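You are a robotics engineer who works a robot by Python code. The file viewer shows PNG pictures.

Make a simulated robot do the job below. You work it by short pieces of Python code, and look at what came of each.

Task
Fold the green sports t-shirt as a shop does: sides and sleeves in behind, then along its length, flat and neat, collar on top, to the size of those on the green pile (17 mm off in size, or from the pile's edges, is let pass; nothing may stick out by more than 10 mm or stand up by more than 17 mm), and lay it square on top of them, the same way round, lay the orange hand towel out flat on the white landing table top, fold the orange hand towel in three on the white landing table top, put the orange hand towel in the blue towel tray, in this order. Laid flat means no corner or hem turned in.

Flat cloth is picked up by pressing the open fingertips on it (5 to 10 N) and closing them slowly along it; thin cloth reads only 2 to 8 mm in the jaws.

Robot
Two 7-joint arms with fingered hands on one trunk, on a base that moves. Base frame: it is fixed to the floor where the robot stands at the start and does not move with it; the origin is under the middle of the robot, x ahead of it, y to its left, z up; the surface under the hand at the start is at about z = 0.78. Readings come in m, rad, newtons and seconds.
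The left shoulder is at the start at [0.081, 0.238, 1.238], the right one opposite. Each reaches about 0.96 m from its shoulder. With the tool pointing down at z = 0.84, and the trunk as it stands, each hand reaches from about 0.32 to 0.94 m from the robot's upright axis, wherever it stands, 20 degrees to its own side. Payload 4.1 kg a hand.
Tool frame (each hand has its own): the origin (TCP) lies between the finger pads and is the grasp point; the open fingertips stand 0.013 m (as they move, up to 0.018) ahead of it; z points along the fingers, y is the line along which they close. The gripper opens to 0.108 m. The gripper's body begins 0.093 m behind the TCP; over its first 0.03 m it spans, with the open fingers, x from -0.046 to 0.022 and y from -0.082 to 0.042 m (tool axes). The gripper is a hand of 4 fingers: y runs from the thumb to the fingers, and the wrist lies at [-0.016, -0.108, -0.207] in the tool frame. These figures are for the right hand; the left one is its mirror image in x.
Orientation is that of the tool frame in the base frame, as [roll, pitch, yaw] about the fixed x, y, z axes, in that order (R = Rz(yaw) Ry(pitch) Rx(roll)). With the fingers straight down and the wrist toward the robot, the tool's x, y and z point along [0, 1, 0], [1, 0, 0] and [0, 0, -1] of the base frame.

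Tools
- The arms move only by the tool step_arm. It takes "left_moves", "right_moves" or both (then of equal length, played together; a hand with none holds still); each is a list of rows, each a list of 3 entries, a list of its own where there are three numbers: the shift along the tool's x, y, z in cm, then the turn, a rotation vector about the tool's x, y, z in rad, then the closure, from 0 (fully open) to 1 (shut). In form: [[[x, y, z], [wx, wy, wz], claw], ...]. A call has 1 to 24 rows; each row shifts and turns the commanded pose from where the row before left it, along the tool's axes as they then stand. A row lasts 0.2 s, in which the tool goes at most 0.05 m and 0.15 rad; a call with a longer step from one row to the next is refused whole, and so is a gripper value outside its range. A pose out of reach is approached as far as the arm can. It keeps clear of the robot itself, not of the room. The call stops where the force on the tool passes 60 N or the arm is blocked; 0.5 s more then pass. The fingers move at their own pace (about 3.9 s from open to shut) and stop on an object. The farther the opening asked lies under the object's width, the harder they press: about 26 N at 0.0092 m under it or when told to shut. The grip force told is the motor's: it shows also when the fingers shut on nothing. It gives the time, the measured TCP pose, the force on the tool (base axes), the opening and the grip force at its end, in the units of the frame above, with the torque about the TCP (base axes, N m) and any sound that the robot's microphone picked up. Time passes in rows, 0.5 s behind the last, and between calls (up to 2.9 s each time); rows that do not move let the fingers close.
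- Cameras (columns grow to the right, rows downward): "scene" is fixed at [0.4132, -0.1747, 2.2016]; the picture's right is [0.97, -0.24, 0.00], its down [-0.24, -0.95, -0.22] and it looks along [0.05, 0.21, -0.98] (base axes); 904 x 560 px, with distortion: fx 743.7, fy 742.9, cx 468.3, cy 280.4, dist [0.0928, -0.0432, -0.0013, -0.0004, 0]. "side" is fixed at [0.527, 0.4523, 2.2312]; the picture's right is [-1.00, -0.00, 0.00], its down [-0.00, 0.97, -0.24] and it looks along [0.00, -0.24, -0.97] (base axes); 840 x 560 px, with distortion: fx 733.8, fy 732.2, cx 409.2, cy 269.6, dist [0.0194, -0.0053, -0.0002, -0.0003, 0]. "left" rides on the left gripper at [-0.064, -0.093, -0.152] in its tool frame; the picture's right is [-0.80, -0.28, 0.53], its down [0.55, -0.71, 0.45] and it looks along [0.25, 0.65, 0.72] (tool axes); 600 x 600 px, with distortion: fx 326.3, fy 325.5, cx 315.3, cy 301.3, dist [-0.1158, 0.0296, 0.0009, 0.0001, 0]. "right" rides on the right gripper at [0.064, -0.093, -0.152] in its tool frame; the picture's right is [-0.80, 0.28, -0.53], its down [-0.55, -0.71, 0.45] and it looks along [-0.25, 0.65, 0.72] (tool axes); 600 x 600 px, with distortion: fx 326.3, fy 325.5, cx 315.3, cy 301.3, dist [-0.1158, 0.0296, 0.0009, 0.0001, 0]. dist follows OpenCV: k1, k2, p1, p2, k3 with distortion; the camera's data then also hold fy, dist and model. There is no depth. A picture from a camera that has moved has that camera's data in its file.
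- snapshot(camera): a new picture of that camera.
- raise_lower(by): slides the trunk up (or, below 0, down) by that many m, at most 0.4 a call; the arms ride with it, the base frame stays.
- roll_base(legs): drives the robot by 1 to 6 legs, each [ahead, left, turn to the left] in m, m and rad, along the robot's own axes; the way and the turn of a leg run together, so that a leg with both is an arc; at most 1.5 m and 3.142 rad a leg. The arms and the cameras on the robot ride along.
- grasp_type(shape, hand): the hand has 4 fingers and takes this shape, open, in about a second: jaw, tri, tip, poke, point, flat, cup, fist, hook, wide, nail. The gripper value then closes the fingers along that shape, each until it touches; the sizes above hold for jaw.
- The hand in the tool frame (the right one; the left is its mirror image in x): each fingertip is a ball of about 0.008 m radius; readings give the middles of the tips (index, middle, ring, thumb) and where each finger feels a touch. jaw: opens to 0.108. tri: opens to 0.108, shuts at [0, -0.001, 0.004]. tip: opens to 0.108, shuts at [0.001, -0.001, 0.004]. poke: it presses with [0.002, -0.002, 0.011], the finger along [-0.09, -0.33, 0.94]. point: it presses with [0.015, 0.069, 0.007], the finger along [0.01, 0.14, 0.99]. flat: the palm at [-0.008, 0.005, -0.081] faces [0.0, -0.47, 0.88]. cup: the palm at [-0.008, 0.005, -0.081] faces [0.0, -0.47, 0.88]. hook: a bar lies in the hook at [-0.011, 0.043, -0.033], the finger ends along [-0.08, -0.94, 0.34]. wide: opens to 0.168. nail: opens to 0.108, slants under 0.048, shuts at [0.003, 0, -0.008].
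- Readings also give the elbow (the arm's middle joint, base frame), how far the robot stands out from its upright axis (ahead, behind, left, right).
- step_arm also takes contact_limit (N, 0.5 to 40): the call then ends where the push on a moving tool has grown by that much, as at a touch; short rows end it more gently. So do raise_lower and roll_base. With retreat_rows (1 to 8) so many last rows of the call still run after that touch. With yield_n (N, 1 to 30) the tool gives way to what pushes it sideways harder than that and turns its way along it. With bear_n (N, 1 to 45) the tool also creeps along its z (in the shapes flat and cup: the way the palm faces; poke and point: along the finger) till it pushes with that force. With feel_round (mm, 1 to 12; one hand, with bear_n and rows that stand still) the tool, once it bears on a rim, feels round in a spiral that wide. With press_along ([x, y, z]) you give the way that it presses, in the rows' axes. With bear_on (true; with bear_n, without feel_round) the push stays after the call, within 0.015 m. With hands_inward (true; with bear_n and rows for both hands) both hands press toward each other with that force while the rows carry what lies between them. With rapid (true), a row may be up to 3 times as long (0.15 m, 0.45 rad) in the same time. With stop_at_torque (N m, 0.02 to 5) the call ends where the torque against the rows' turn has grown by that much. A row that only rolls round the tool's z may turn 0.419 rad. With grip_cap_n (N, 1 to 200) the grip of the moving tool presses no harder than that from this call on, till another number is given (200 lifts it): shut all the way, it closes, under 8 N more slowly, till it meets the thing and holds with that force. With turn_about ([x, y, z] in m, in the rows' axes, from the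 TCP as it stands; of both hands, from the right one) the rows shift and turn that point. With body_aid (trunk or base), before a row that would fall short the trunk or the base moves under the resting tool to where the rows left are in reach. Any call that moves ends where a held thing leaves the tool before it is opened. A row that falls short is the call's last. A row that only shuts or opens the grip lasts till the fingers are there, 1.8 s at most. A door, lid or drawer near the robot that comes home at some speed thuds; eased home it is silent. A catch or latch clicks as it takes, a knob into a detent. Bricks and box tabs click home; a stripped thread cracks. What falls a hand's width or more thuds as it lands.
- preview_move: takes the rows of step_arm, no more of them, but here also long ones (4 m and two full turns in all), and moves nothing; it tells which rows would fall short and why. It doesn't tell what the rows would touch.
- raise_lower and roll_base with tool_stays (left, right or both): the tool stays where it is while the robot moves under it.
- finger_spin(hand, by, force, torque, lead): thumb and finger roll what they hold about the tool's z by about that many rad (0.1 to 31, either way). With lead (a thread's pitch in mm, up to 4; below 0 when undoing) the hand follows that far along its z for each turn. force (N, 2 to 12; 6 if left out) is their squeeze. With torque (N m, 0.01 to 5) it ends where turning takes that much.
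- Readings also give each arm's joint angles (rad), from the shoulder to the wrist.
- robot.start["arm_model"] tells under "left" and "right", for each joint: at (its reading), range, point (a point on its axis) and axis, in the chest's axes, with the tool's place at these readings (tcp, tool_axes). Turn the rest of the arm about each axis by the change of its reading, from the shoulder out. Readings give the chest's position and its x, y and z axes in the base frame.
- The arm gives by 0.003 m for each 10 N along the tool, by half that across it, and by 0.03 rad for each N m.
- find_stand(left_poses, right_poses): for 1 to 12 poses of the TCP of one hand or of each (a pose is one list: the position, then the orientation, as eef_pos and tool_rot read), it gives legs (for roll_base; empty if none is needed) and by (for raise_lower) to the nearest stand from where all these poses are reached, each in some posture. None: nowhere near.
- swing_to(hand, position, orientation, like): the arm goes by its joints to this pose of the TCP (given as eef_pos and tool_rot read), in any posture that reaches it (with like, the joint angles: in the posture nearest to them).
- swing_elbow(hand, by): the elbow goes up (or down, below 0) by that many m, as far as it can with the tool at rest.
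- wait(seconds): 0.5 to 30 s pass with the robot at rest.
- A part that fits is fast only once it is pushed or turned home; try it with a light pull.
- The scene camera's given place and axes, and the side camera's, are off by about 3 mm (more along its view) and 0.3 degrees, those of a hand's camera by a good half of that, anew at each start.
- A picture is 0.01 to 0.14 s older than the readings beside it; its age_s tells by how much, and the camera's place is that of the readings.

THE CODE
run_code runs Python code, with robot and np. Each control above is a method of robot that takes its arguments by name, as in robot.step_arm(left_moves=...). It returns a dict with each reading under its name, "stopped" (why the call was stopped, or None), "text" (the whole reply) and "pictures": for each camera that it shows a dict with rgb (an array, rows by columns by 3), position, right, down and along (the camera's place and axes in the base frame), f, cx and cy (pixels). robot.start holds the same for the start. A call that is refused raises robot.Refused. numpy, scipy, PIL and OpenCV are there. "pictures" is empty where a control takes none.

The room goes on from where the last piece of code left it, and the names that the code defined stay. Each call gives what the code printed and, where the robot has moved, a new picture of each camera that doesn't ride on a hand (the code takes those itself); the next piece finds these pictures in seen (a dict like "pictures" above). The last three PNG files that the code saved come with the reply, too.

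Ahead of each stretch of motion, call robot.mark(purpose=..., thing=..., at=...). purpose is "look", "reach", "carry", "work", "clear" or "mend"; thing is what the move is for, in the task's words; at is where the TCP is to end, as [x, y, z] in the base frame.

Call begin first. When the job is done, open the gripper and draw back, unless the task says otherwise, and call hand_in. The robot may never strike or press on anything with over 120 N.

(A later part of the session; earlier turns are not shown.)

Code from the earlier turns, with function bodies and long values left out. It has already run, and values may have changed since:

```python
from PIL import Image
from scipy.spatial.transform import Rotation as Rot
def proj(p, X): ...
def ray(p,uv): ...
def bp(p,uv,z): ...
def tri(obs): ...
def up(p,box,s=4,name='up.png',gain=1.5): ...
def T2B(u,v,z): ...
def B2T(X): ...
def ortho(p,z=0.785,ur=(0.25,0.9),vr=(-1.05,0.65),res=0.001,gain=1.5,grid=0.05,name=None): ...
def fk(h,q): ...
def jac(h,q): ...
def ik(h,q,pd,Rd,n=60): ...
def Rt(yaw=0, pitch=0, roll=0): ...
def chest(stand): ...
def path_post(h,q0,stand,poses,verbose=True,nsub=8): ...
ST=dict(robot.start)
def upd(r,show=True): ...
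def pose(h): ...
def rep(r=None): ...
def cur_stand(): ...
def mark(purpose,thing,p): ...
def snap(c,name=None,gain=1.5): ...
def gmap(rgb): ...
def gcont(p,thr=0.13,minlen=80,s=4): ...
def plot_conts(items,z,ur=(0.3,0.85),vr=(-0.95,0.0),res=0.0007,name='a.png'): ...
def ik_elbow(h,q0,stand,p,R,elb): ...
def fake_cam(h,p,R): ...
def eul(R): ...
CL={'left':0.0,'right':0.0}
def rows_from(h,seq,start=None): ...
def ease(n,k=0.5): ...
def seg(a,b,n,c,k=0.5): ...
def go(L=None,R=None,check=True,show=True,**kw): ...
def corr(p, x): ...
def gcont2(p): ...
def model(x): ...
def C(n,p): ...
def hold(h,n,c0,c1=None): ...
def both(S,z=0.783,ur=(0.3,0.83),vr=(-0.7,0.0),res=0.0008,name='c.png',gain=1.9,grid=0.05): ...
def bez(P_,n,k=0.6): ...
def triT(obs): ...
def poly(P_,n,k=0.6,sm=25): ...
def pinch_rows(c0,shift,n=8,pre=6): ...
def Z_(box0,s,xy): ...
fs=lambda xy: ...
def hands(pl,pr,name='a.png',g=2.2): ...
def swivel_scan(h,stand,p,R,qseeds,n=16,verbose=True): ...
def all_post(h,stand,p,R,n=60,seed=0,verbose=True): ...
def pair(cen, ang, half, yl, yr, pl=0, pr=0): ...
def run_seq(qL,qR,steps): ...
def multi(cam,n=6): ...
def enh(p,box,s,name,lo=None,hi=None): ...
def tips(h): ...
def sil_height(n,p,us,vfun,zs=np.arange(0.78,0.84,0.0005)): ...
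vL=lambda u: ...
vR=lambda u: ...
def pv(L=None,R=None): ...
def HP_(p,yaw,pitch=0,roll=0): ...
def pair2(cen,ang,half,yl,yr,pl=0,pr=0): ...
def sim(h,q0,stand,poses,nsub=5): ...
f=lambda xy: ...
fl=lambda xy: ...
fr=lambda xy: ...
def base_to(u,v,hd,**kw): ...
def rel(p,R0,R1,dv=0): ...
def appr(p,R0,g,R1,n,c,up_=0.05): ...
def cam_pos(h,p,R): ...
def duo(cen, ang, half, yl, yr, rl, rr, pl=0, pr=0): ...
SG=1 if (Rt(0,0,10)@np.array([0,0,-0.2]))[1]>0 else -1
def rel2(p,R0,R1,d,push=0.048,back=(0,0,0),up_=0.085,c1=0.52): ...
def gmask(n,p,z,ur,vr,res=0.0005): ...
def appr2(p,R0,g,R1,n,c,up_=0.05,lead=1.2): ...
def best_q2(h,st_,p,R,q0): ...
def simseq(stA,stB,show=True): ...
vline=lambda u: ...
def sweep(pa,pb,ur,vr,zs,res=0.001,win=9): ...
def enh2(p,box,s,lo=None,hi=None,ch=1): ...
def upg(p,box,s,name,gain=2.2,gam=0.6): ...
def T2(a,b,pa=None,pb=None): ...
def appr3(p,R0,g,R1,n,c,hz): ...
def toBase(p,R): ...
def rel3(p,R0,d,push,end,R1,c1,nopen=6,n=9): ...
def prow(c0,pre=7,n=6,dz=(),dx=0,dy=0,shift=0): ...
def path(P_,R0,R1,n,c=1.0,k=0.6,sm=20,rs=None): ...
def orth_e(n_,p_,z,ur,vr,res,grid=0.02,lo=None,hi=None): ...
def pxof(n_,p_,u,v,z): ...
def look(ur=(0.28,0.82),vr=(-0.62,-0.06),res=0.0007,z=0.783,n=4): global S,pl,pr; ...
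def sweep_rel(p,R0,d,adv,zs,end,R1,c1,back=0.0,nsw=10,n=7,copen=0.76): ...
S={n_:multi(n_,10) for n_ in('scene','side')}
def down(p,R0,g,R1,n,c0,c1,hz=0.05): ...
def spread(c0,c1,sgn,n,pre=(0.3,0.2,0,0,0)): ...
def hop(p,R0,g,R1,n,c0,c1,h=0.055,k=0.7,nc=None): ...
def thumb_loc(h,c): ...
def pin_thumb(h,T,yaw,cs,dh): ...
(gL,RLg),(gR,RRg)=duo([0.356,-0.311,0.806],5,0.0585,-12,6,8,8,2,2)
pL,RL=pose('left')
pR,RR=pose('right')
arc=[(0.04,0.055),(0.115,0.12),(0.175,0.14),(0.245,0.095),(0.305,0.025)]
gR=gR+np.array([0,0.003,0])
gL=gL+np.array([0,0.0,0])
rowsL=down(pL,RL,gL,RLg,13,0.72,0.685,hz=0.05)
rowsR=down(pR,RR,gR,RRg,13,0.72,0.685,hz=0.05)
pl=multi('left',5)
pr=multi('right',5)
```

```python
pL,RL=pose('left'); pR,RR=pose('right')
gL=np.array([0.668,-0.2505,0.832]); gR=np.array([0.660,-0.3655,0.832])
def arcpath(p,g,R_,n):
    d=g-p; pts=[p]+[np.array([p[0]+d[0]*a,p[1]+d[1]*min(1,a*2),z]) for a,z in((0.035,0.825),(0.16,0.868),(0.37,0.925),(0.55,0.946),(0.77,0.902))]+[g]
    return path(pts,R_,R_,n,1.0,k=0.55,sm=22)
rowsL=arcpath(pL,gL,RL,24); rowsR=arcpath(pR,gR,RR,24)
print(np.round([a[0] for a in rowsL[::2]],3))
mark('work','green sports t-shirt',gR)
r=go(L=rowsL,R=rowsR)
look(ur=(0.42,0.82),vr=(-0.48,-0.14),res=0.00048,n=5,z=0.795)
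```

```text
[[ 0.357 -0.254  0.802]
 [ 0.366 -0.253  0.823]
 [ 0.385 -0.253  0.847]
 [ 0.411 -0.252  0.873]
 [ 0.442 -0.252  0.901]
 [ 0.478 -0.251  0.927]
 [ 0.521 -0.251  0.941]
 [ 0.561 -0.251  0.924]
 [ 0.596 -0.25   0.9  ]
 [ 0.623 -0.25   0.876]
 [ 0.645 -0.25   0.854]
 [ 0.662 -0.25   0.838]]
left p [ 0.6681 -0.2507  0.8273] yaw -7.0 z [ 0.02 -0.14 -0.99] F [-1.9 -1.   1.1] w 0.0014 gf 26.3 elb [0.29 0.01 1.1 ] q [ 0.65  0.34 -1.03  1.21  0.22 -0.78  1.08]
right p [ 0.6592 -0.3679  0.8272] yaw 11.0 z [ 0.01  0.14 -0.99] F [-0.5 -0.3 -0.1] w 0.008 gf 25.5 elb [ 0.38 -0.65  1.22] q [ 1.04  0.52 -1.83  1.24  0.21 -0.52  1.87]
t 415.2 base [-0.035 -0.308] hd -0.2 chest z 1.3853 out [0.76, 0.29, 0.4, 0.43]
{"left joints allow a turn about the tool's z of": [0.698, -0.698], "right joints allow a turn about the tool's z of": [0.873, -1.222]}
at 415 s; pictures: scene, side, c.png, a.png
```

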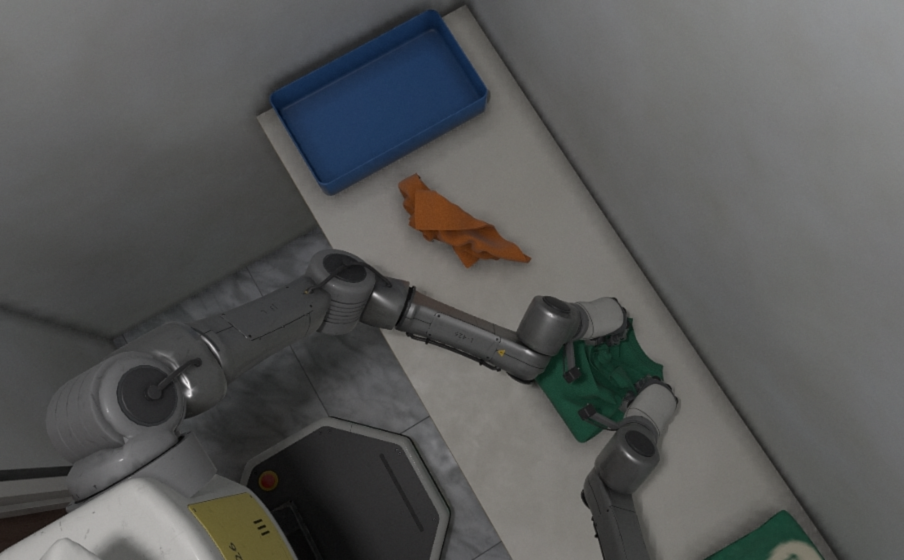

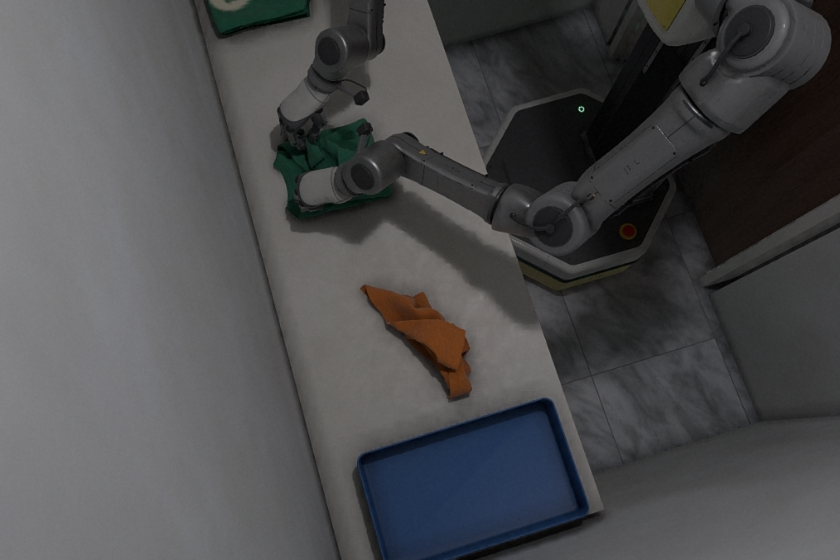

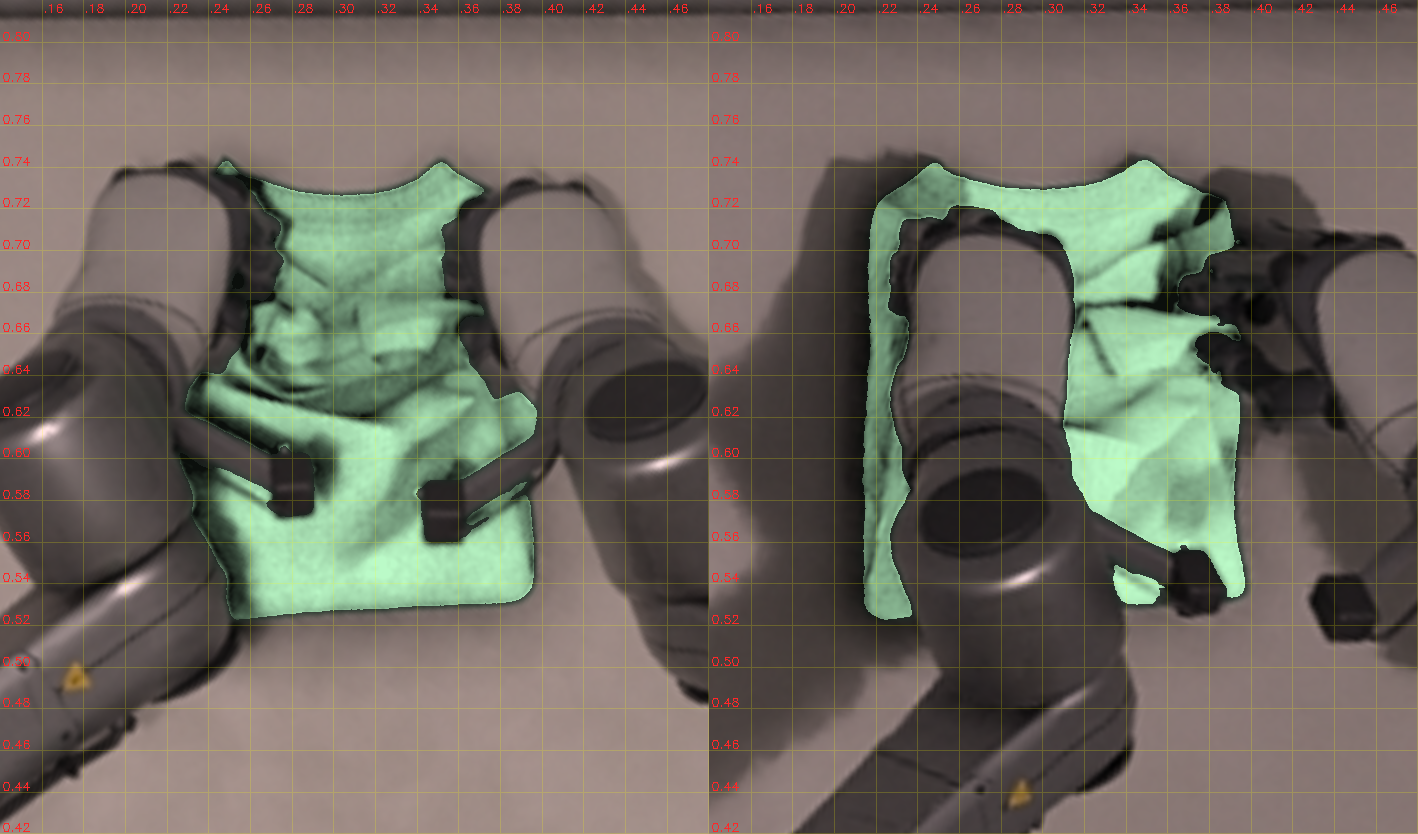

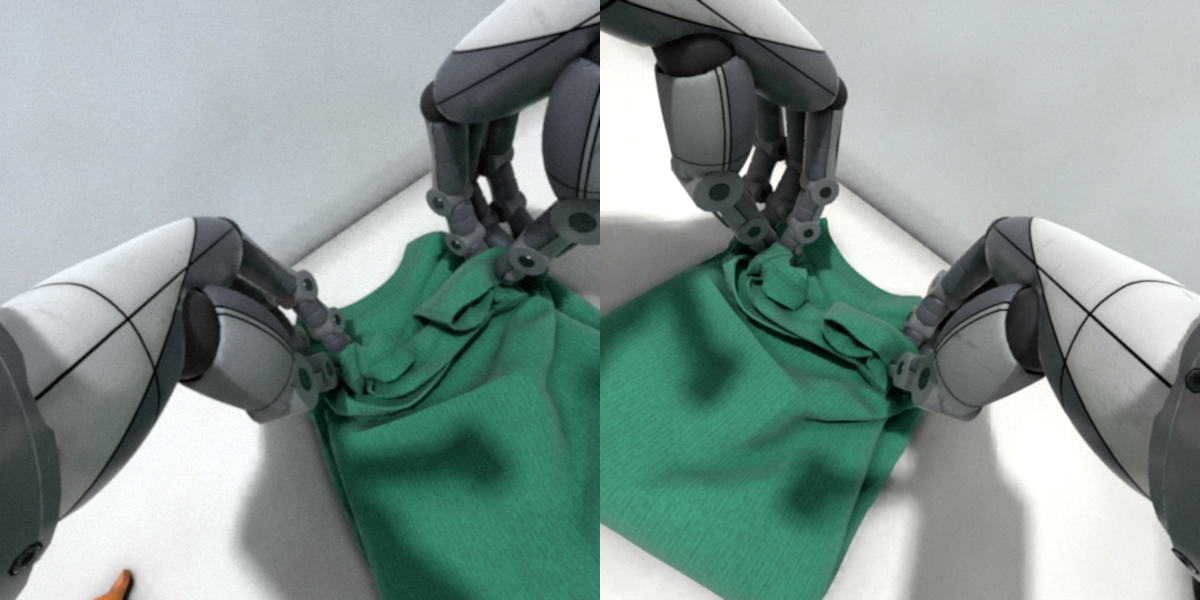

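```python
def pin_seq(h,T,yaw,roll,cs,dh):
    out=[]
    for c in cs:
        span=0.016+0.107*(1-c); R_=Rt(yaw,np.degrees(np.arcsin((dh+0.002)/span)),roll)
        out.append((np.array(T)-R_@thumb_loc(h,c),R_,float(c)))
    return out
pL,RL=pose('left'); pR,RR=pose('right')
cs=np.linspace(0.86,0.0,17)
seqL=pin_seq('left',[0.583,-0.250,0.7955],-7,SG*7,cs,0.0115); seqR=pin_seq('right',[0.583,-0.366,0.7955],7,-SG*7,cs,0.0115)
print('cam gap',[round(float(np.linalg.norm(cam_pos('left',*a[:2])-cam_pos('right',*b[:2]))),3) for a,b in list(zip(seqL,seqR))[::4]], 'cam z',cam_pos('left',*seqL[0][:2]))
def relback(p,R_,back,s0):
    rows=[]
    for i in range(5): rows.append((p+np.array([back*min(1,(i+1)/2)+0.004*max(0,i-1),0,-0.003*min(1,(i+1)/2)]),R_,1-0.052*(i+1)))
    p1=rows[-1][0]; g=s0[0]+np.array([0,0,0.014]); n=12
    rv=Rot.from_matrix(R_.T@s0[1]).as_rotvec()
    for i,(q,s) in enumerate(zip(bez([p1,p1+[0.012,0,0.05],g+[-0.004,0,0.06],g],n,0.6),np.clip((ease(n,0.5)-0.1)*1.3,0,1))): rows.append((q,R_@Rot.from_rotvec(rv*s).as_matrix(),0.74 if i<4 else min(0.86,0.74+0.04*(i-3))))
    return rows
rowsL=relback(pL,RL,0.0,seqL[0]); rowsR=relback(pR,RR,-0.007,seqR[0])
mark('clear','green sports t-shirt',rowsR[-1][0])
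r=go(L=rowsL,R=rowsR); print(tips('left'),tips('right'))
look(ur=(0.42,0.82),vr=(-0.48,-0.14),res=0.00048,n=5,z=0.80)
```

```text
cam gap [0.061, 0.049, 0.04, 0.033, 0.025] cam z [ 0.4385894  -0.27741839  0.90677998]
left p [ 0.5956 -0.2511  0.8186] yaw -6.9 z [ 0.41 -0.18 -0.89] F [-0.4 -2.4 -0.3] w 0.0154 gf 0.0 elb [0.15 0.01 1.03] q [ 0.25  0.28 -0.83  1.29 -0.77 -0.52  1.49]
right p [ 0.5954 -0.3649  0.8185] yaw 6.8 z [ 0.42  0.17 -0.89] F [-0.  -0.5 -1.8] w 0.0143 gf 0.1 elb [ 0.3  -0.69  1.13] q [ 0.72  0.54 -1.66  1.32 -0.64 -0.87  2.25]
t 419.8 base [-0.035 -0.308] hd -0.2 chest z 1.3843 out [0.68, 0.29, 0.4, 0.46]
{"left joints allow a turn about the tool's z of": [5.934, -0.698], "right joints allow a turn about the tool's z of": [1.047, -1.047]}
[[ 0.60890245 -0.26175597  0.82212094]
 [ 0.61406966 -0.24408924  0.81930371]
 [ 0.61489458 -0.22553644  0.82270414]
 [ 0.58301204 -0.24946015  0.80848902]] [[ 0.60883961 -0.35514574  0.82270021]
 [ 0.61227017 -0.37241384  0.81992643]
 [ 0.61424919 -0.38926413  0.8229482 ]
 [ 0.58260338 -0.36568664  0.80841878]]
at 421 s; pictures: scene, side, c.png, a.png
```

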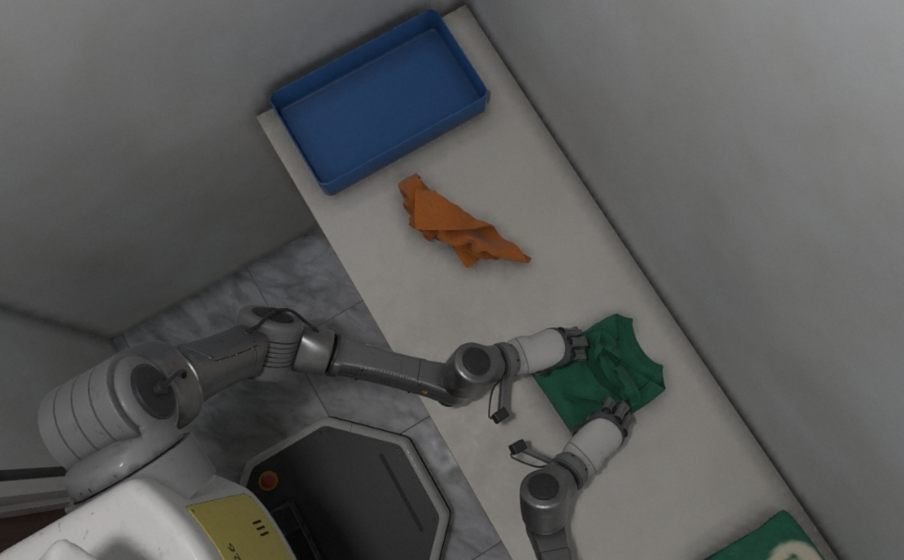

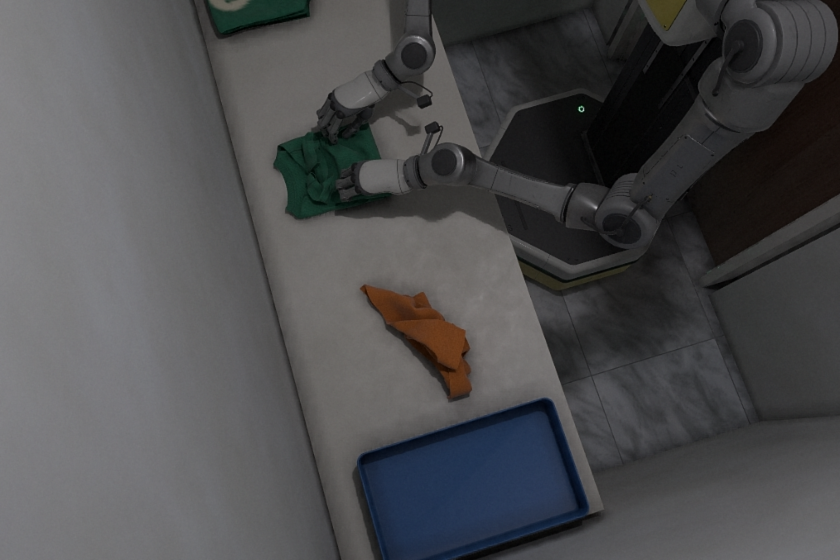

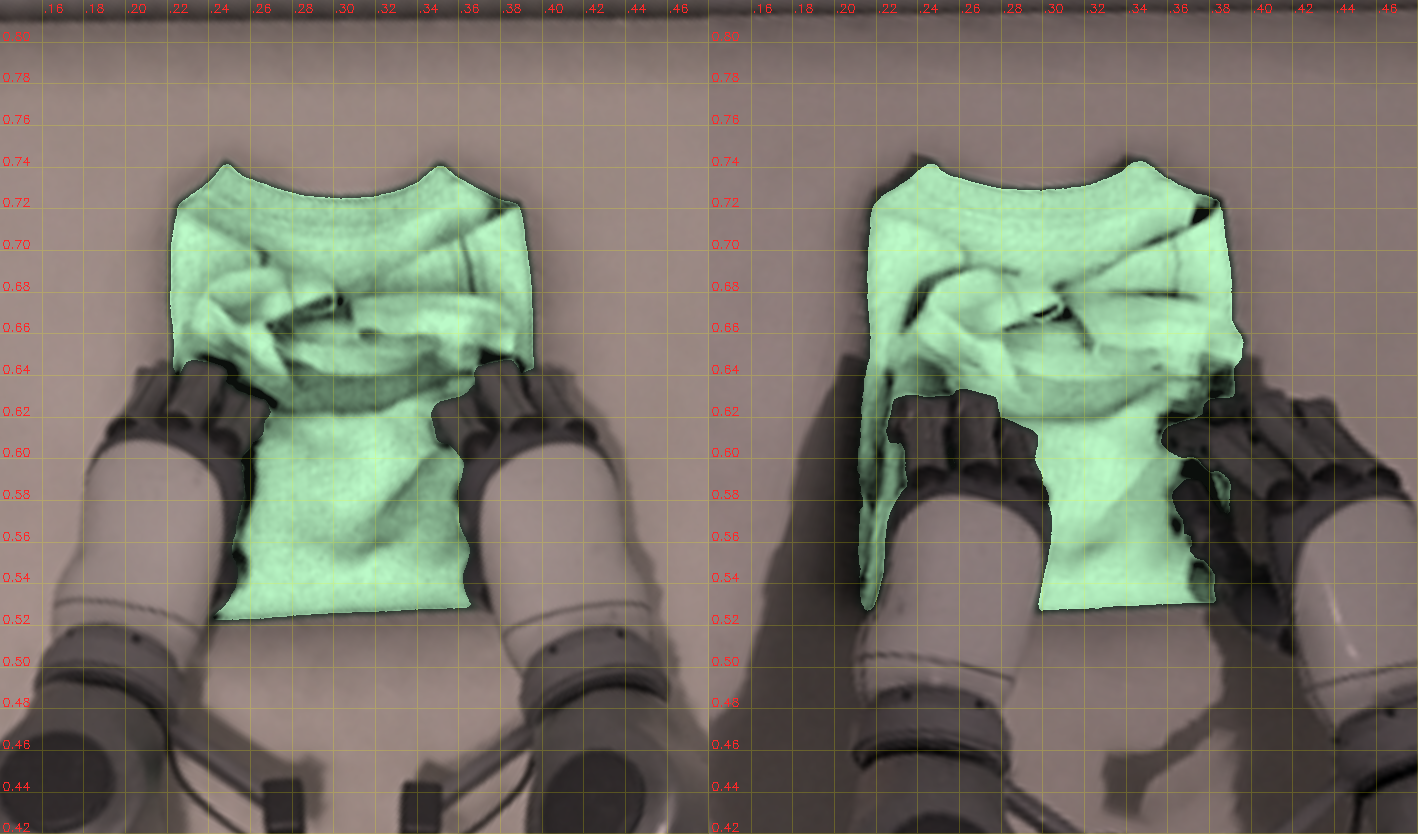

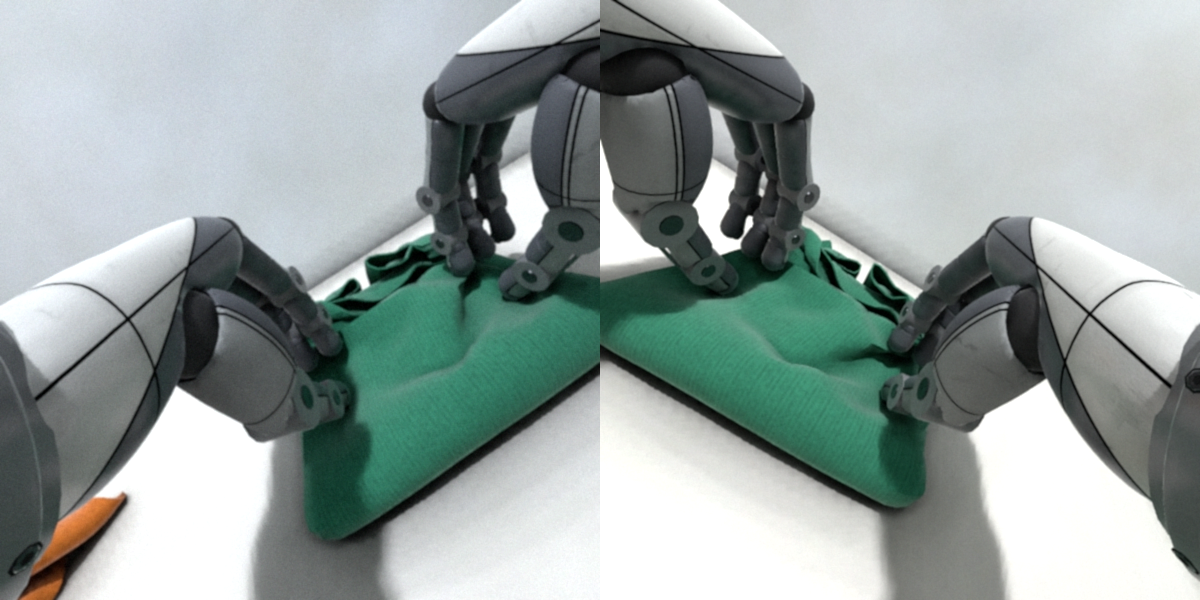

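```python
def pin_seq2(h,T,yaws,rolls,cs,dh):
    out=[]
    for c,yw,rl in zip(cs,yaws,rolls):
        span=0.016+0.107*(1-c); R_=Rt(yw,np.degrees(np.arcsin((dh+0.002)/span)),rl)
        out.append((np.array(T)-R_@thumb_loc(h,c),R_,float(c)))
    return out
t=np.minimum(1,np.linspace(0,1.25,17))
seqL=pin_seq2('left',[0.583,-0.2495,0.7965],-7+0*t,SG*(7+6.5*t),cs,0.0115); seqR=pin_seq2('right',[0.583,-0.366,0.7965],7+0*t,-SG*(7+6.5*t),cs,0.0115)
print('cam gap',[round(float(np.linalg.norm(cam_pos('left',*a[:2])-cam_pos('right',*b[:2]))),3) for a,b in list(zip(seqL,seqR))[::2]])
def fullseq(s): return [(s[0][0]+np.array([0,0,0.007]),s[0][1],s[0][2]),(s[0][0]+np.array([0,0,0.002]),s[0][1],s[0][2]),s[0],s[0],s[0]]+s[1:]+[s[-1]]
aL=rows_from('left',fullseq(seqL)); aR=rows_from('right',fullseq(seqR))
t_=robot.preview_move(left_moves=aL,right_moves=aR)['text']; print(t_[:200])
if t_.startswith('every row'):
    mark('work','green sports t-shirt',seqR[-1][0])
    r=upd(robot.step_arm(left_moves=aL,right_moves=aR,bear_n=4)); CL['left']=CL['right']=0.0
    print(tips('left'),tips('right'))
    look(ur=(0.42,0.82),vr=(-0.48,-0.14),res=0.00048,n=5,z=0.80)
```

```text
cam gap [0.062, 0.061, 0.061, 0.062, 0.064, 0.066, 0.068, 0.067, 0.063]
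every row is in reach
left fingertips at the last pose, as now bent (base frame): [[0.707, -0.075, 0.807], [0.706, -0.058, 0.802], [0.703, -0.039, 0.803], [0.676, -0.072, 0.803]]
right fingertips at t
left p [ 0.6433 -0.2643  0.8052] yaw -7.0 z [ 0.08 -0.24 -0.97] F [-0.6 -2.2 -0.2] w 0.1022 gf 0.1 elb [0.26 0.01 1.08] q [ 0.55  0.33 -1.02  1.21  0.06 -0.62  1.2 ]
right p [ 0.6425 -0.3516  0.8055] yaw 7.2 z [ 0.07  0.24 -0.97] F [-0.2 -1.9  2.8] w 0.1039 gf 0.0 elb [ 0.34 -0.66  1.18] q [ 0.9   0.49 -1.7   1.19 -0.04 -0.51  2.02]
t 425.9 base [-0.035 -0.308] hd -0.2 chest z 1.3843 out [0.76, 0.29, 0.4, 0.43]
{"left joints allow a turn about the tool's z of": [1.396, -0.698], "right joints allow a turn about the tool's z of": [0.873, -1.222]}
[[ 0.70043798 -0.28096442  0.80993334]
 [ 0.70501161 -0.26307515  0.80591887]
 [ 0.70871724 -0.24466996  0.80656492]
 [ 0.57943517 -0.24856312  0.79714796]] [[ 0.70370017 -0.33442445  0.81019589]
 [ 0.70509896 -0.35189109  0.80632679]
 [ 0.70804782 -0.37076464  0.80583376]
 [ 0.58202046 -0.36666749  0.79663552]]
at 427 s; pictures: scene, side, c.png, a.png
```

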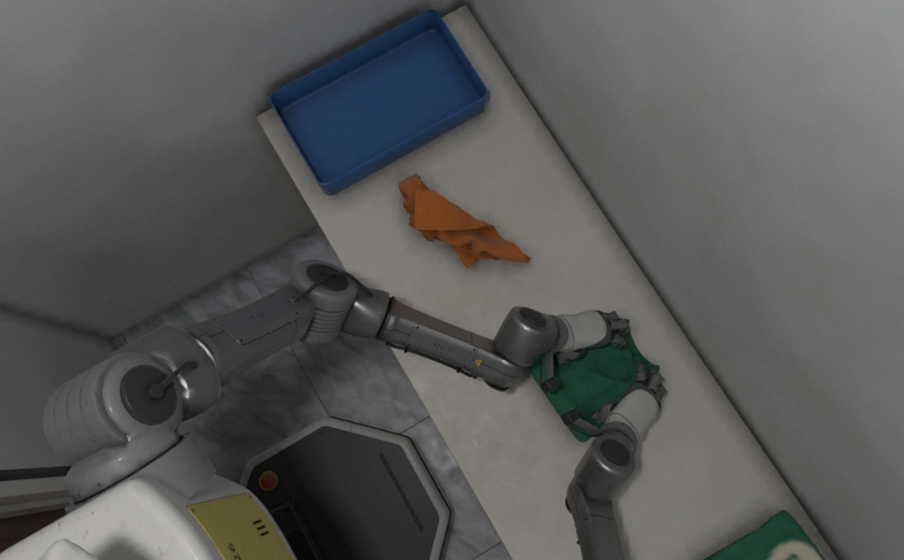

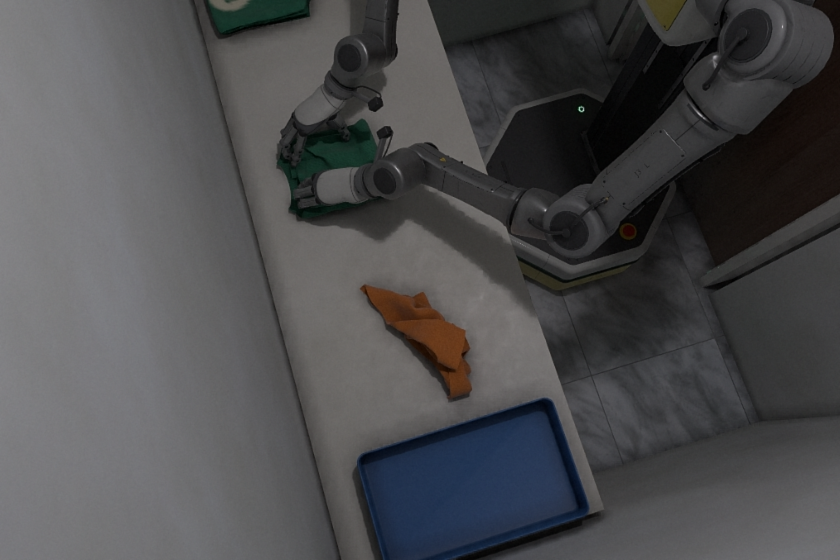

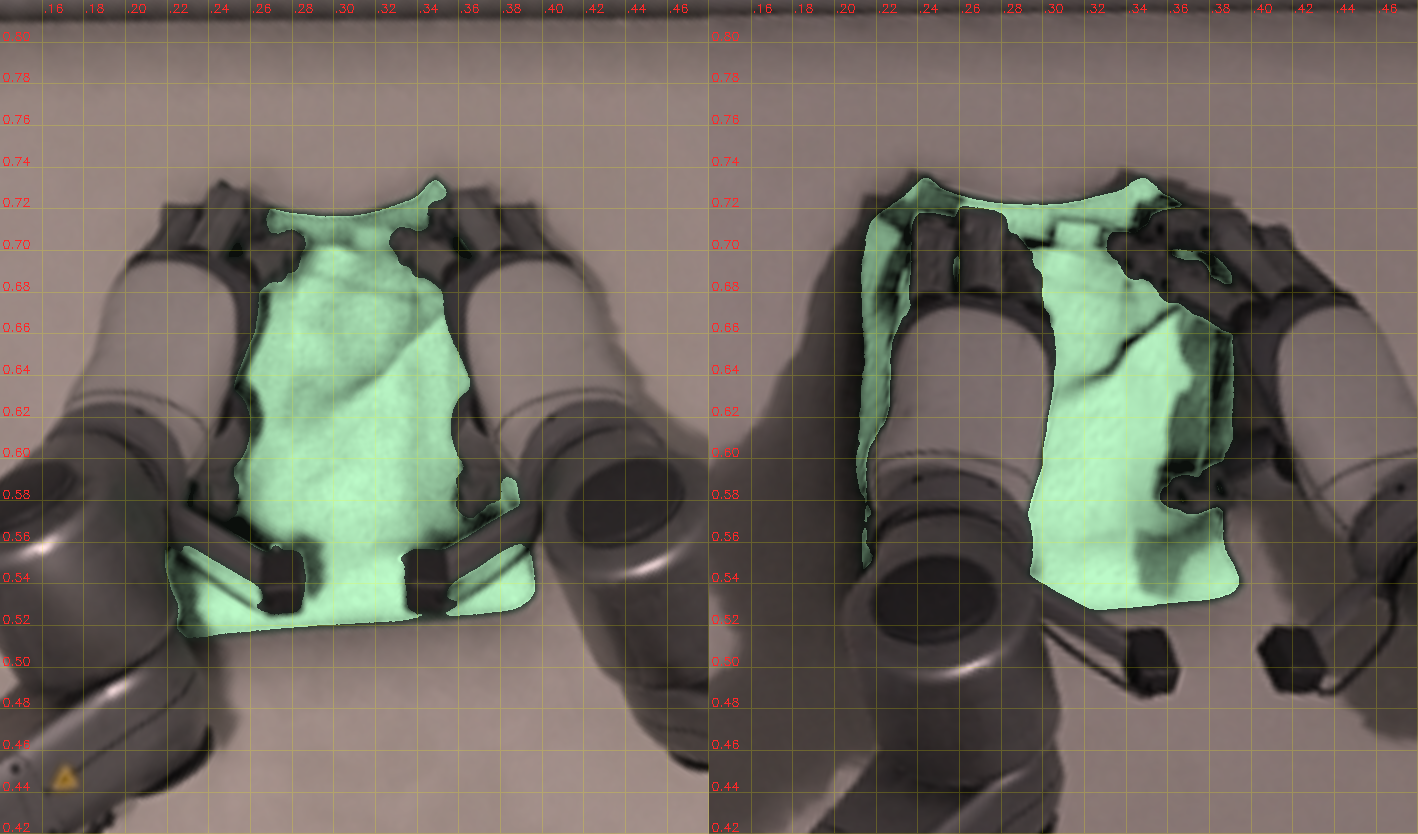

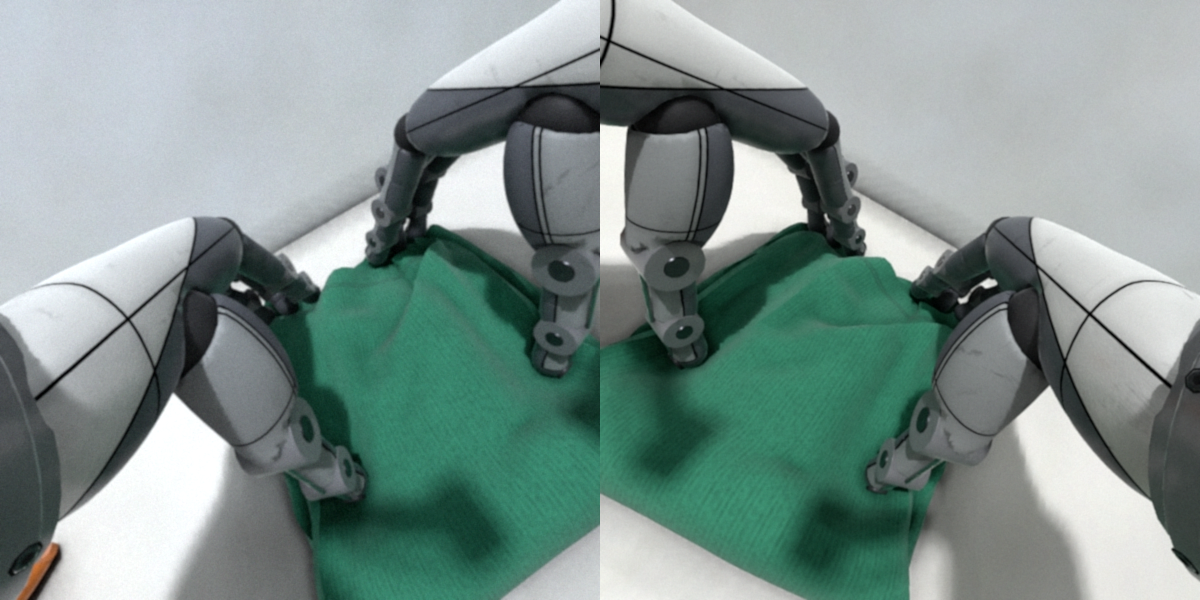

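```python
pL,RL=pose('left'); pR,RR=pose('right')
eL=np.array([0.655,-0.175,0.875]); eR=np.array([0.655,-0.44,0.875]); n=10
R1L=Rt(-8,2,SG*10); R1R=Rt(8,2,-SG*10)
def rise(p,R0,e,R1,n,c0,c1):
    rv=Rot.from_matrix(R0.T@R1).as_rotvec()
    return [(q,R0@Rot.from_rotvec(rv*s).as_matrix(),c0+(c1-c0)*min(1,max(0,i-1)/(n-3))) for i,(q,s) in enumerate(zip(bez([p,np.r_[p[:2],e[2]],e],n,0.8),ease(n,0.6)))]
mark('look','green sports t-shirt',eR)
r=go(L=rise(pL,RL,eL,R1L,n,0.0,0.4),R=rise(pR,RR,eR,R1R,n,0.0,0.4))
look(ur=(0.46,0.78),vr=(-0.44,-0.18),res=0.00036,n=8,z=0.80)
```

```text
left p [ 0.6546 -0.175   0.8751] yaw -8.1 z [ 0.02 -0.18 -0.98] F [-1.5 -3.1 -0.8] w 0.0651 gf 0.0 elb [0.28 0.1  1.13] q [ 0.63  0.59 -1.04  1.48  0.35 -0.79  1.07]
right p [ 0.655  -0.4404  0.8742] yaw 8.1 z [ 0.01  0.18 -0.98] F [ 0.8 -0.4 -1.1] w 0.0648 gf 0.0 elb [ 0.36 -0.72  1.26] q [ 1.07  0.74 -1.81  1.45  0.18 -0.52  1.9 ]
t 430.3 base [-0.035 -0.308] hd -0.2 chest z 1.3846 out [0.77, 0.29, 0.49, 0.5]
{"left joints allow a turn about the tool's z of": [0.524, -2.094], "right joints allow a turn about the tool's z of": [2.269, -1.571]}
at 430 s; pictures: scene, side, c.png, a.png
```

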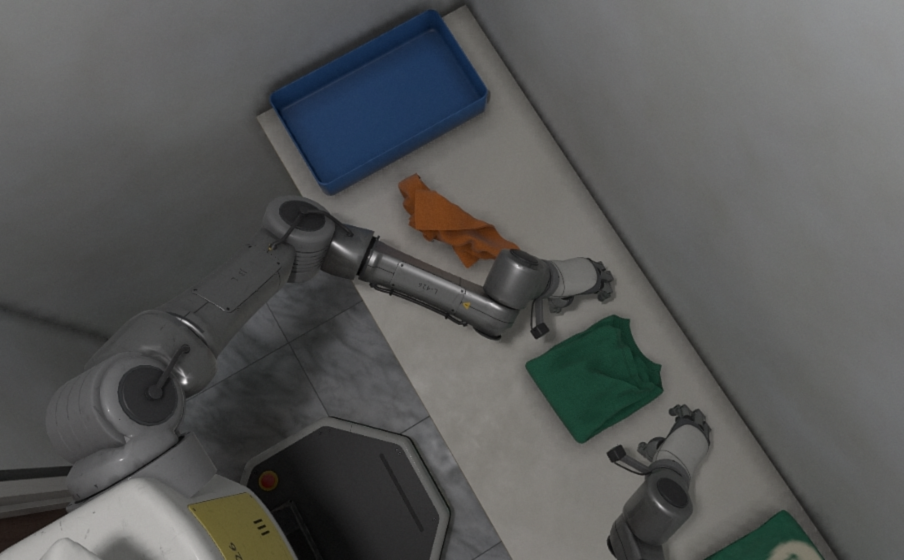

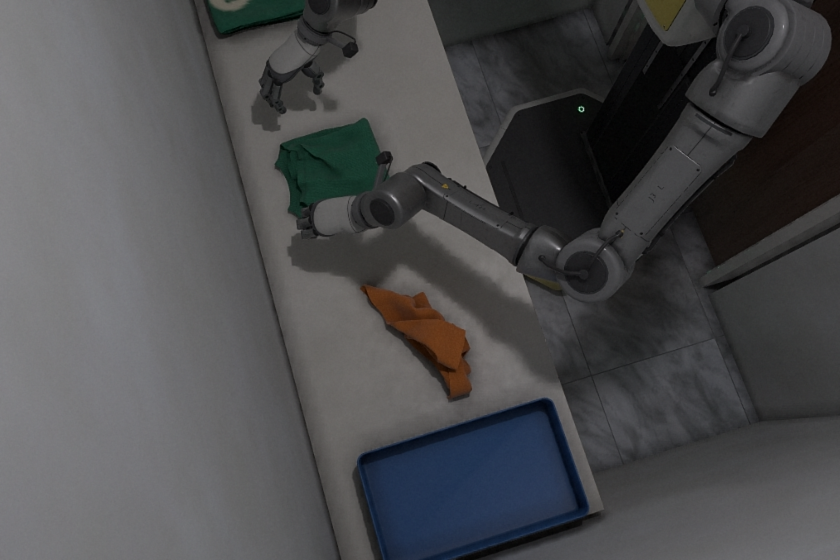

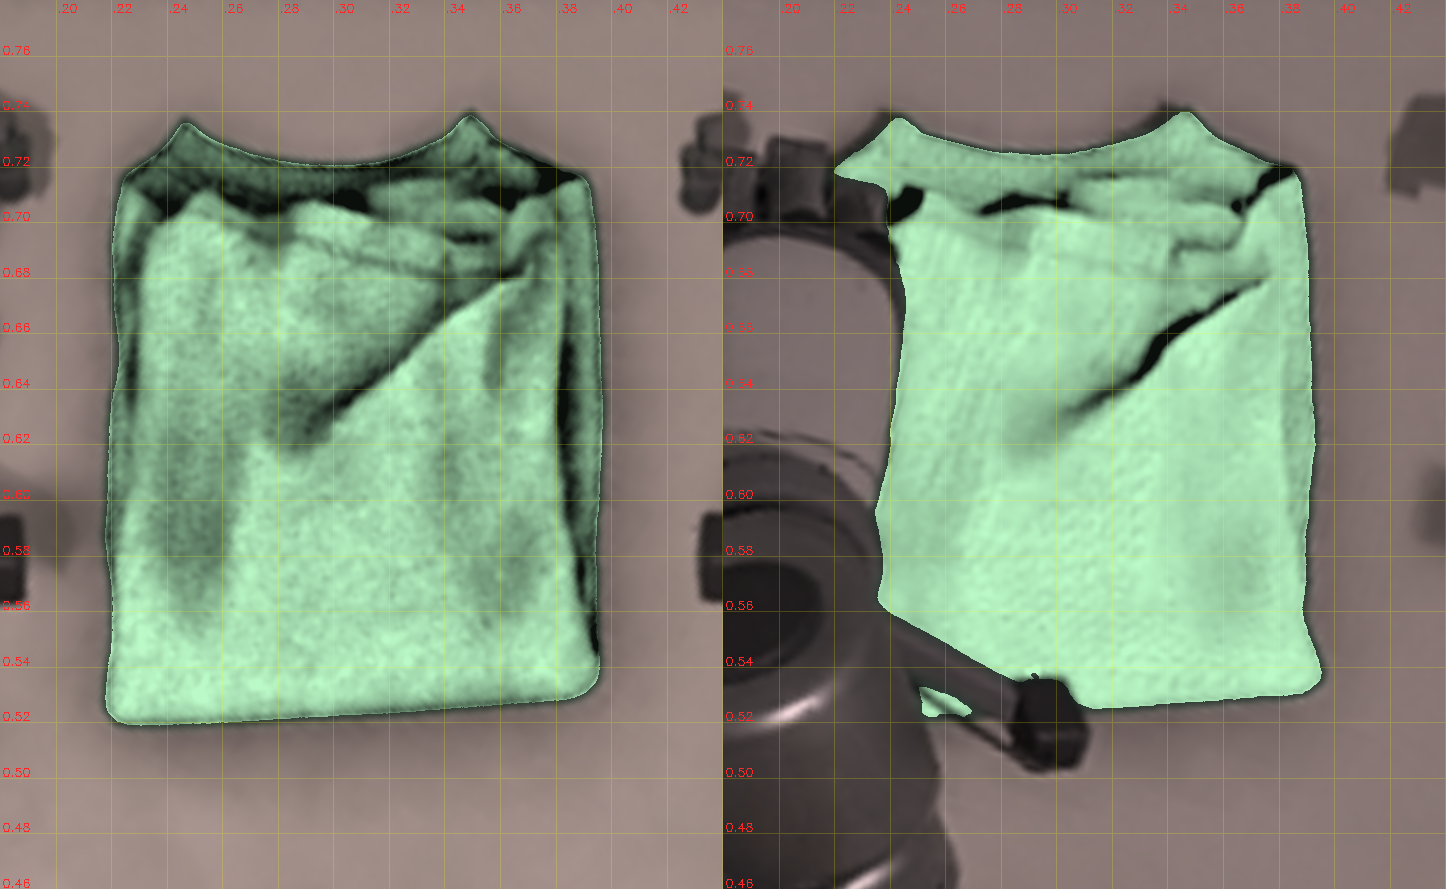

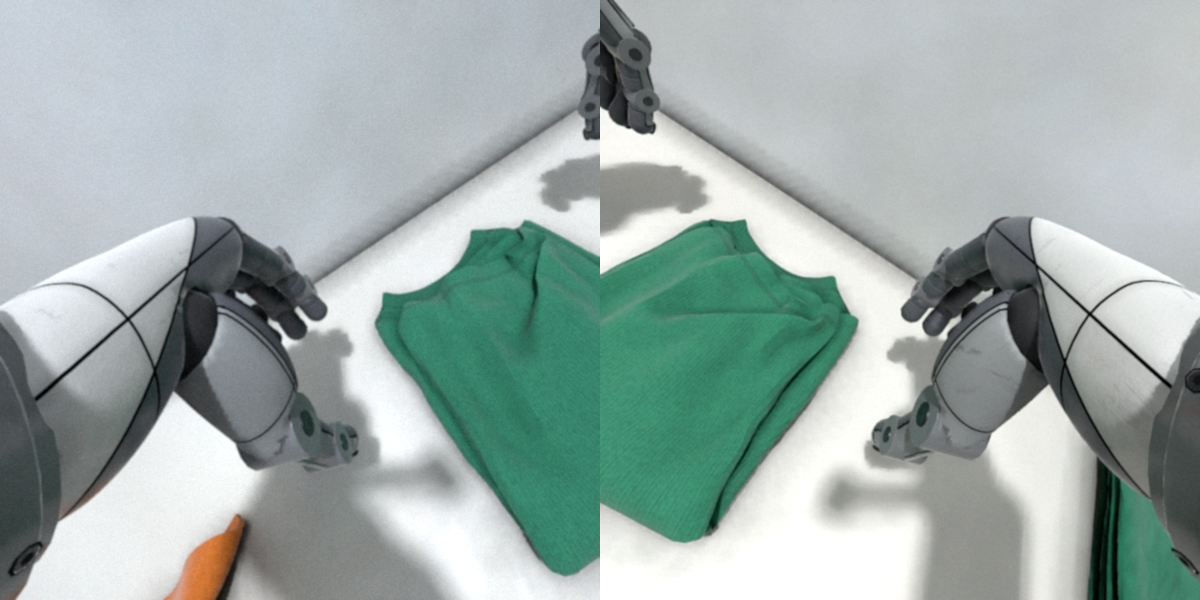

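```python
look(ur=(0.42,0.84),vr=(-0.55,-0.08),res=0.0006,z=0.80)
both(S,z=0.79,ur=(0.25,0.87),vr=(-1.0,0.55),res=0.0016,name='b.png')
```

```text
at 430 s; pictures: c.png, a.png, b.png
```

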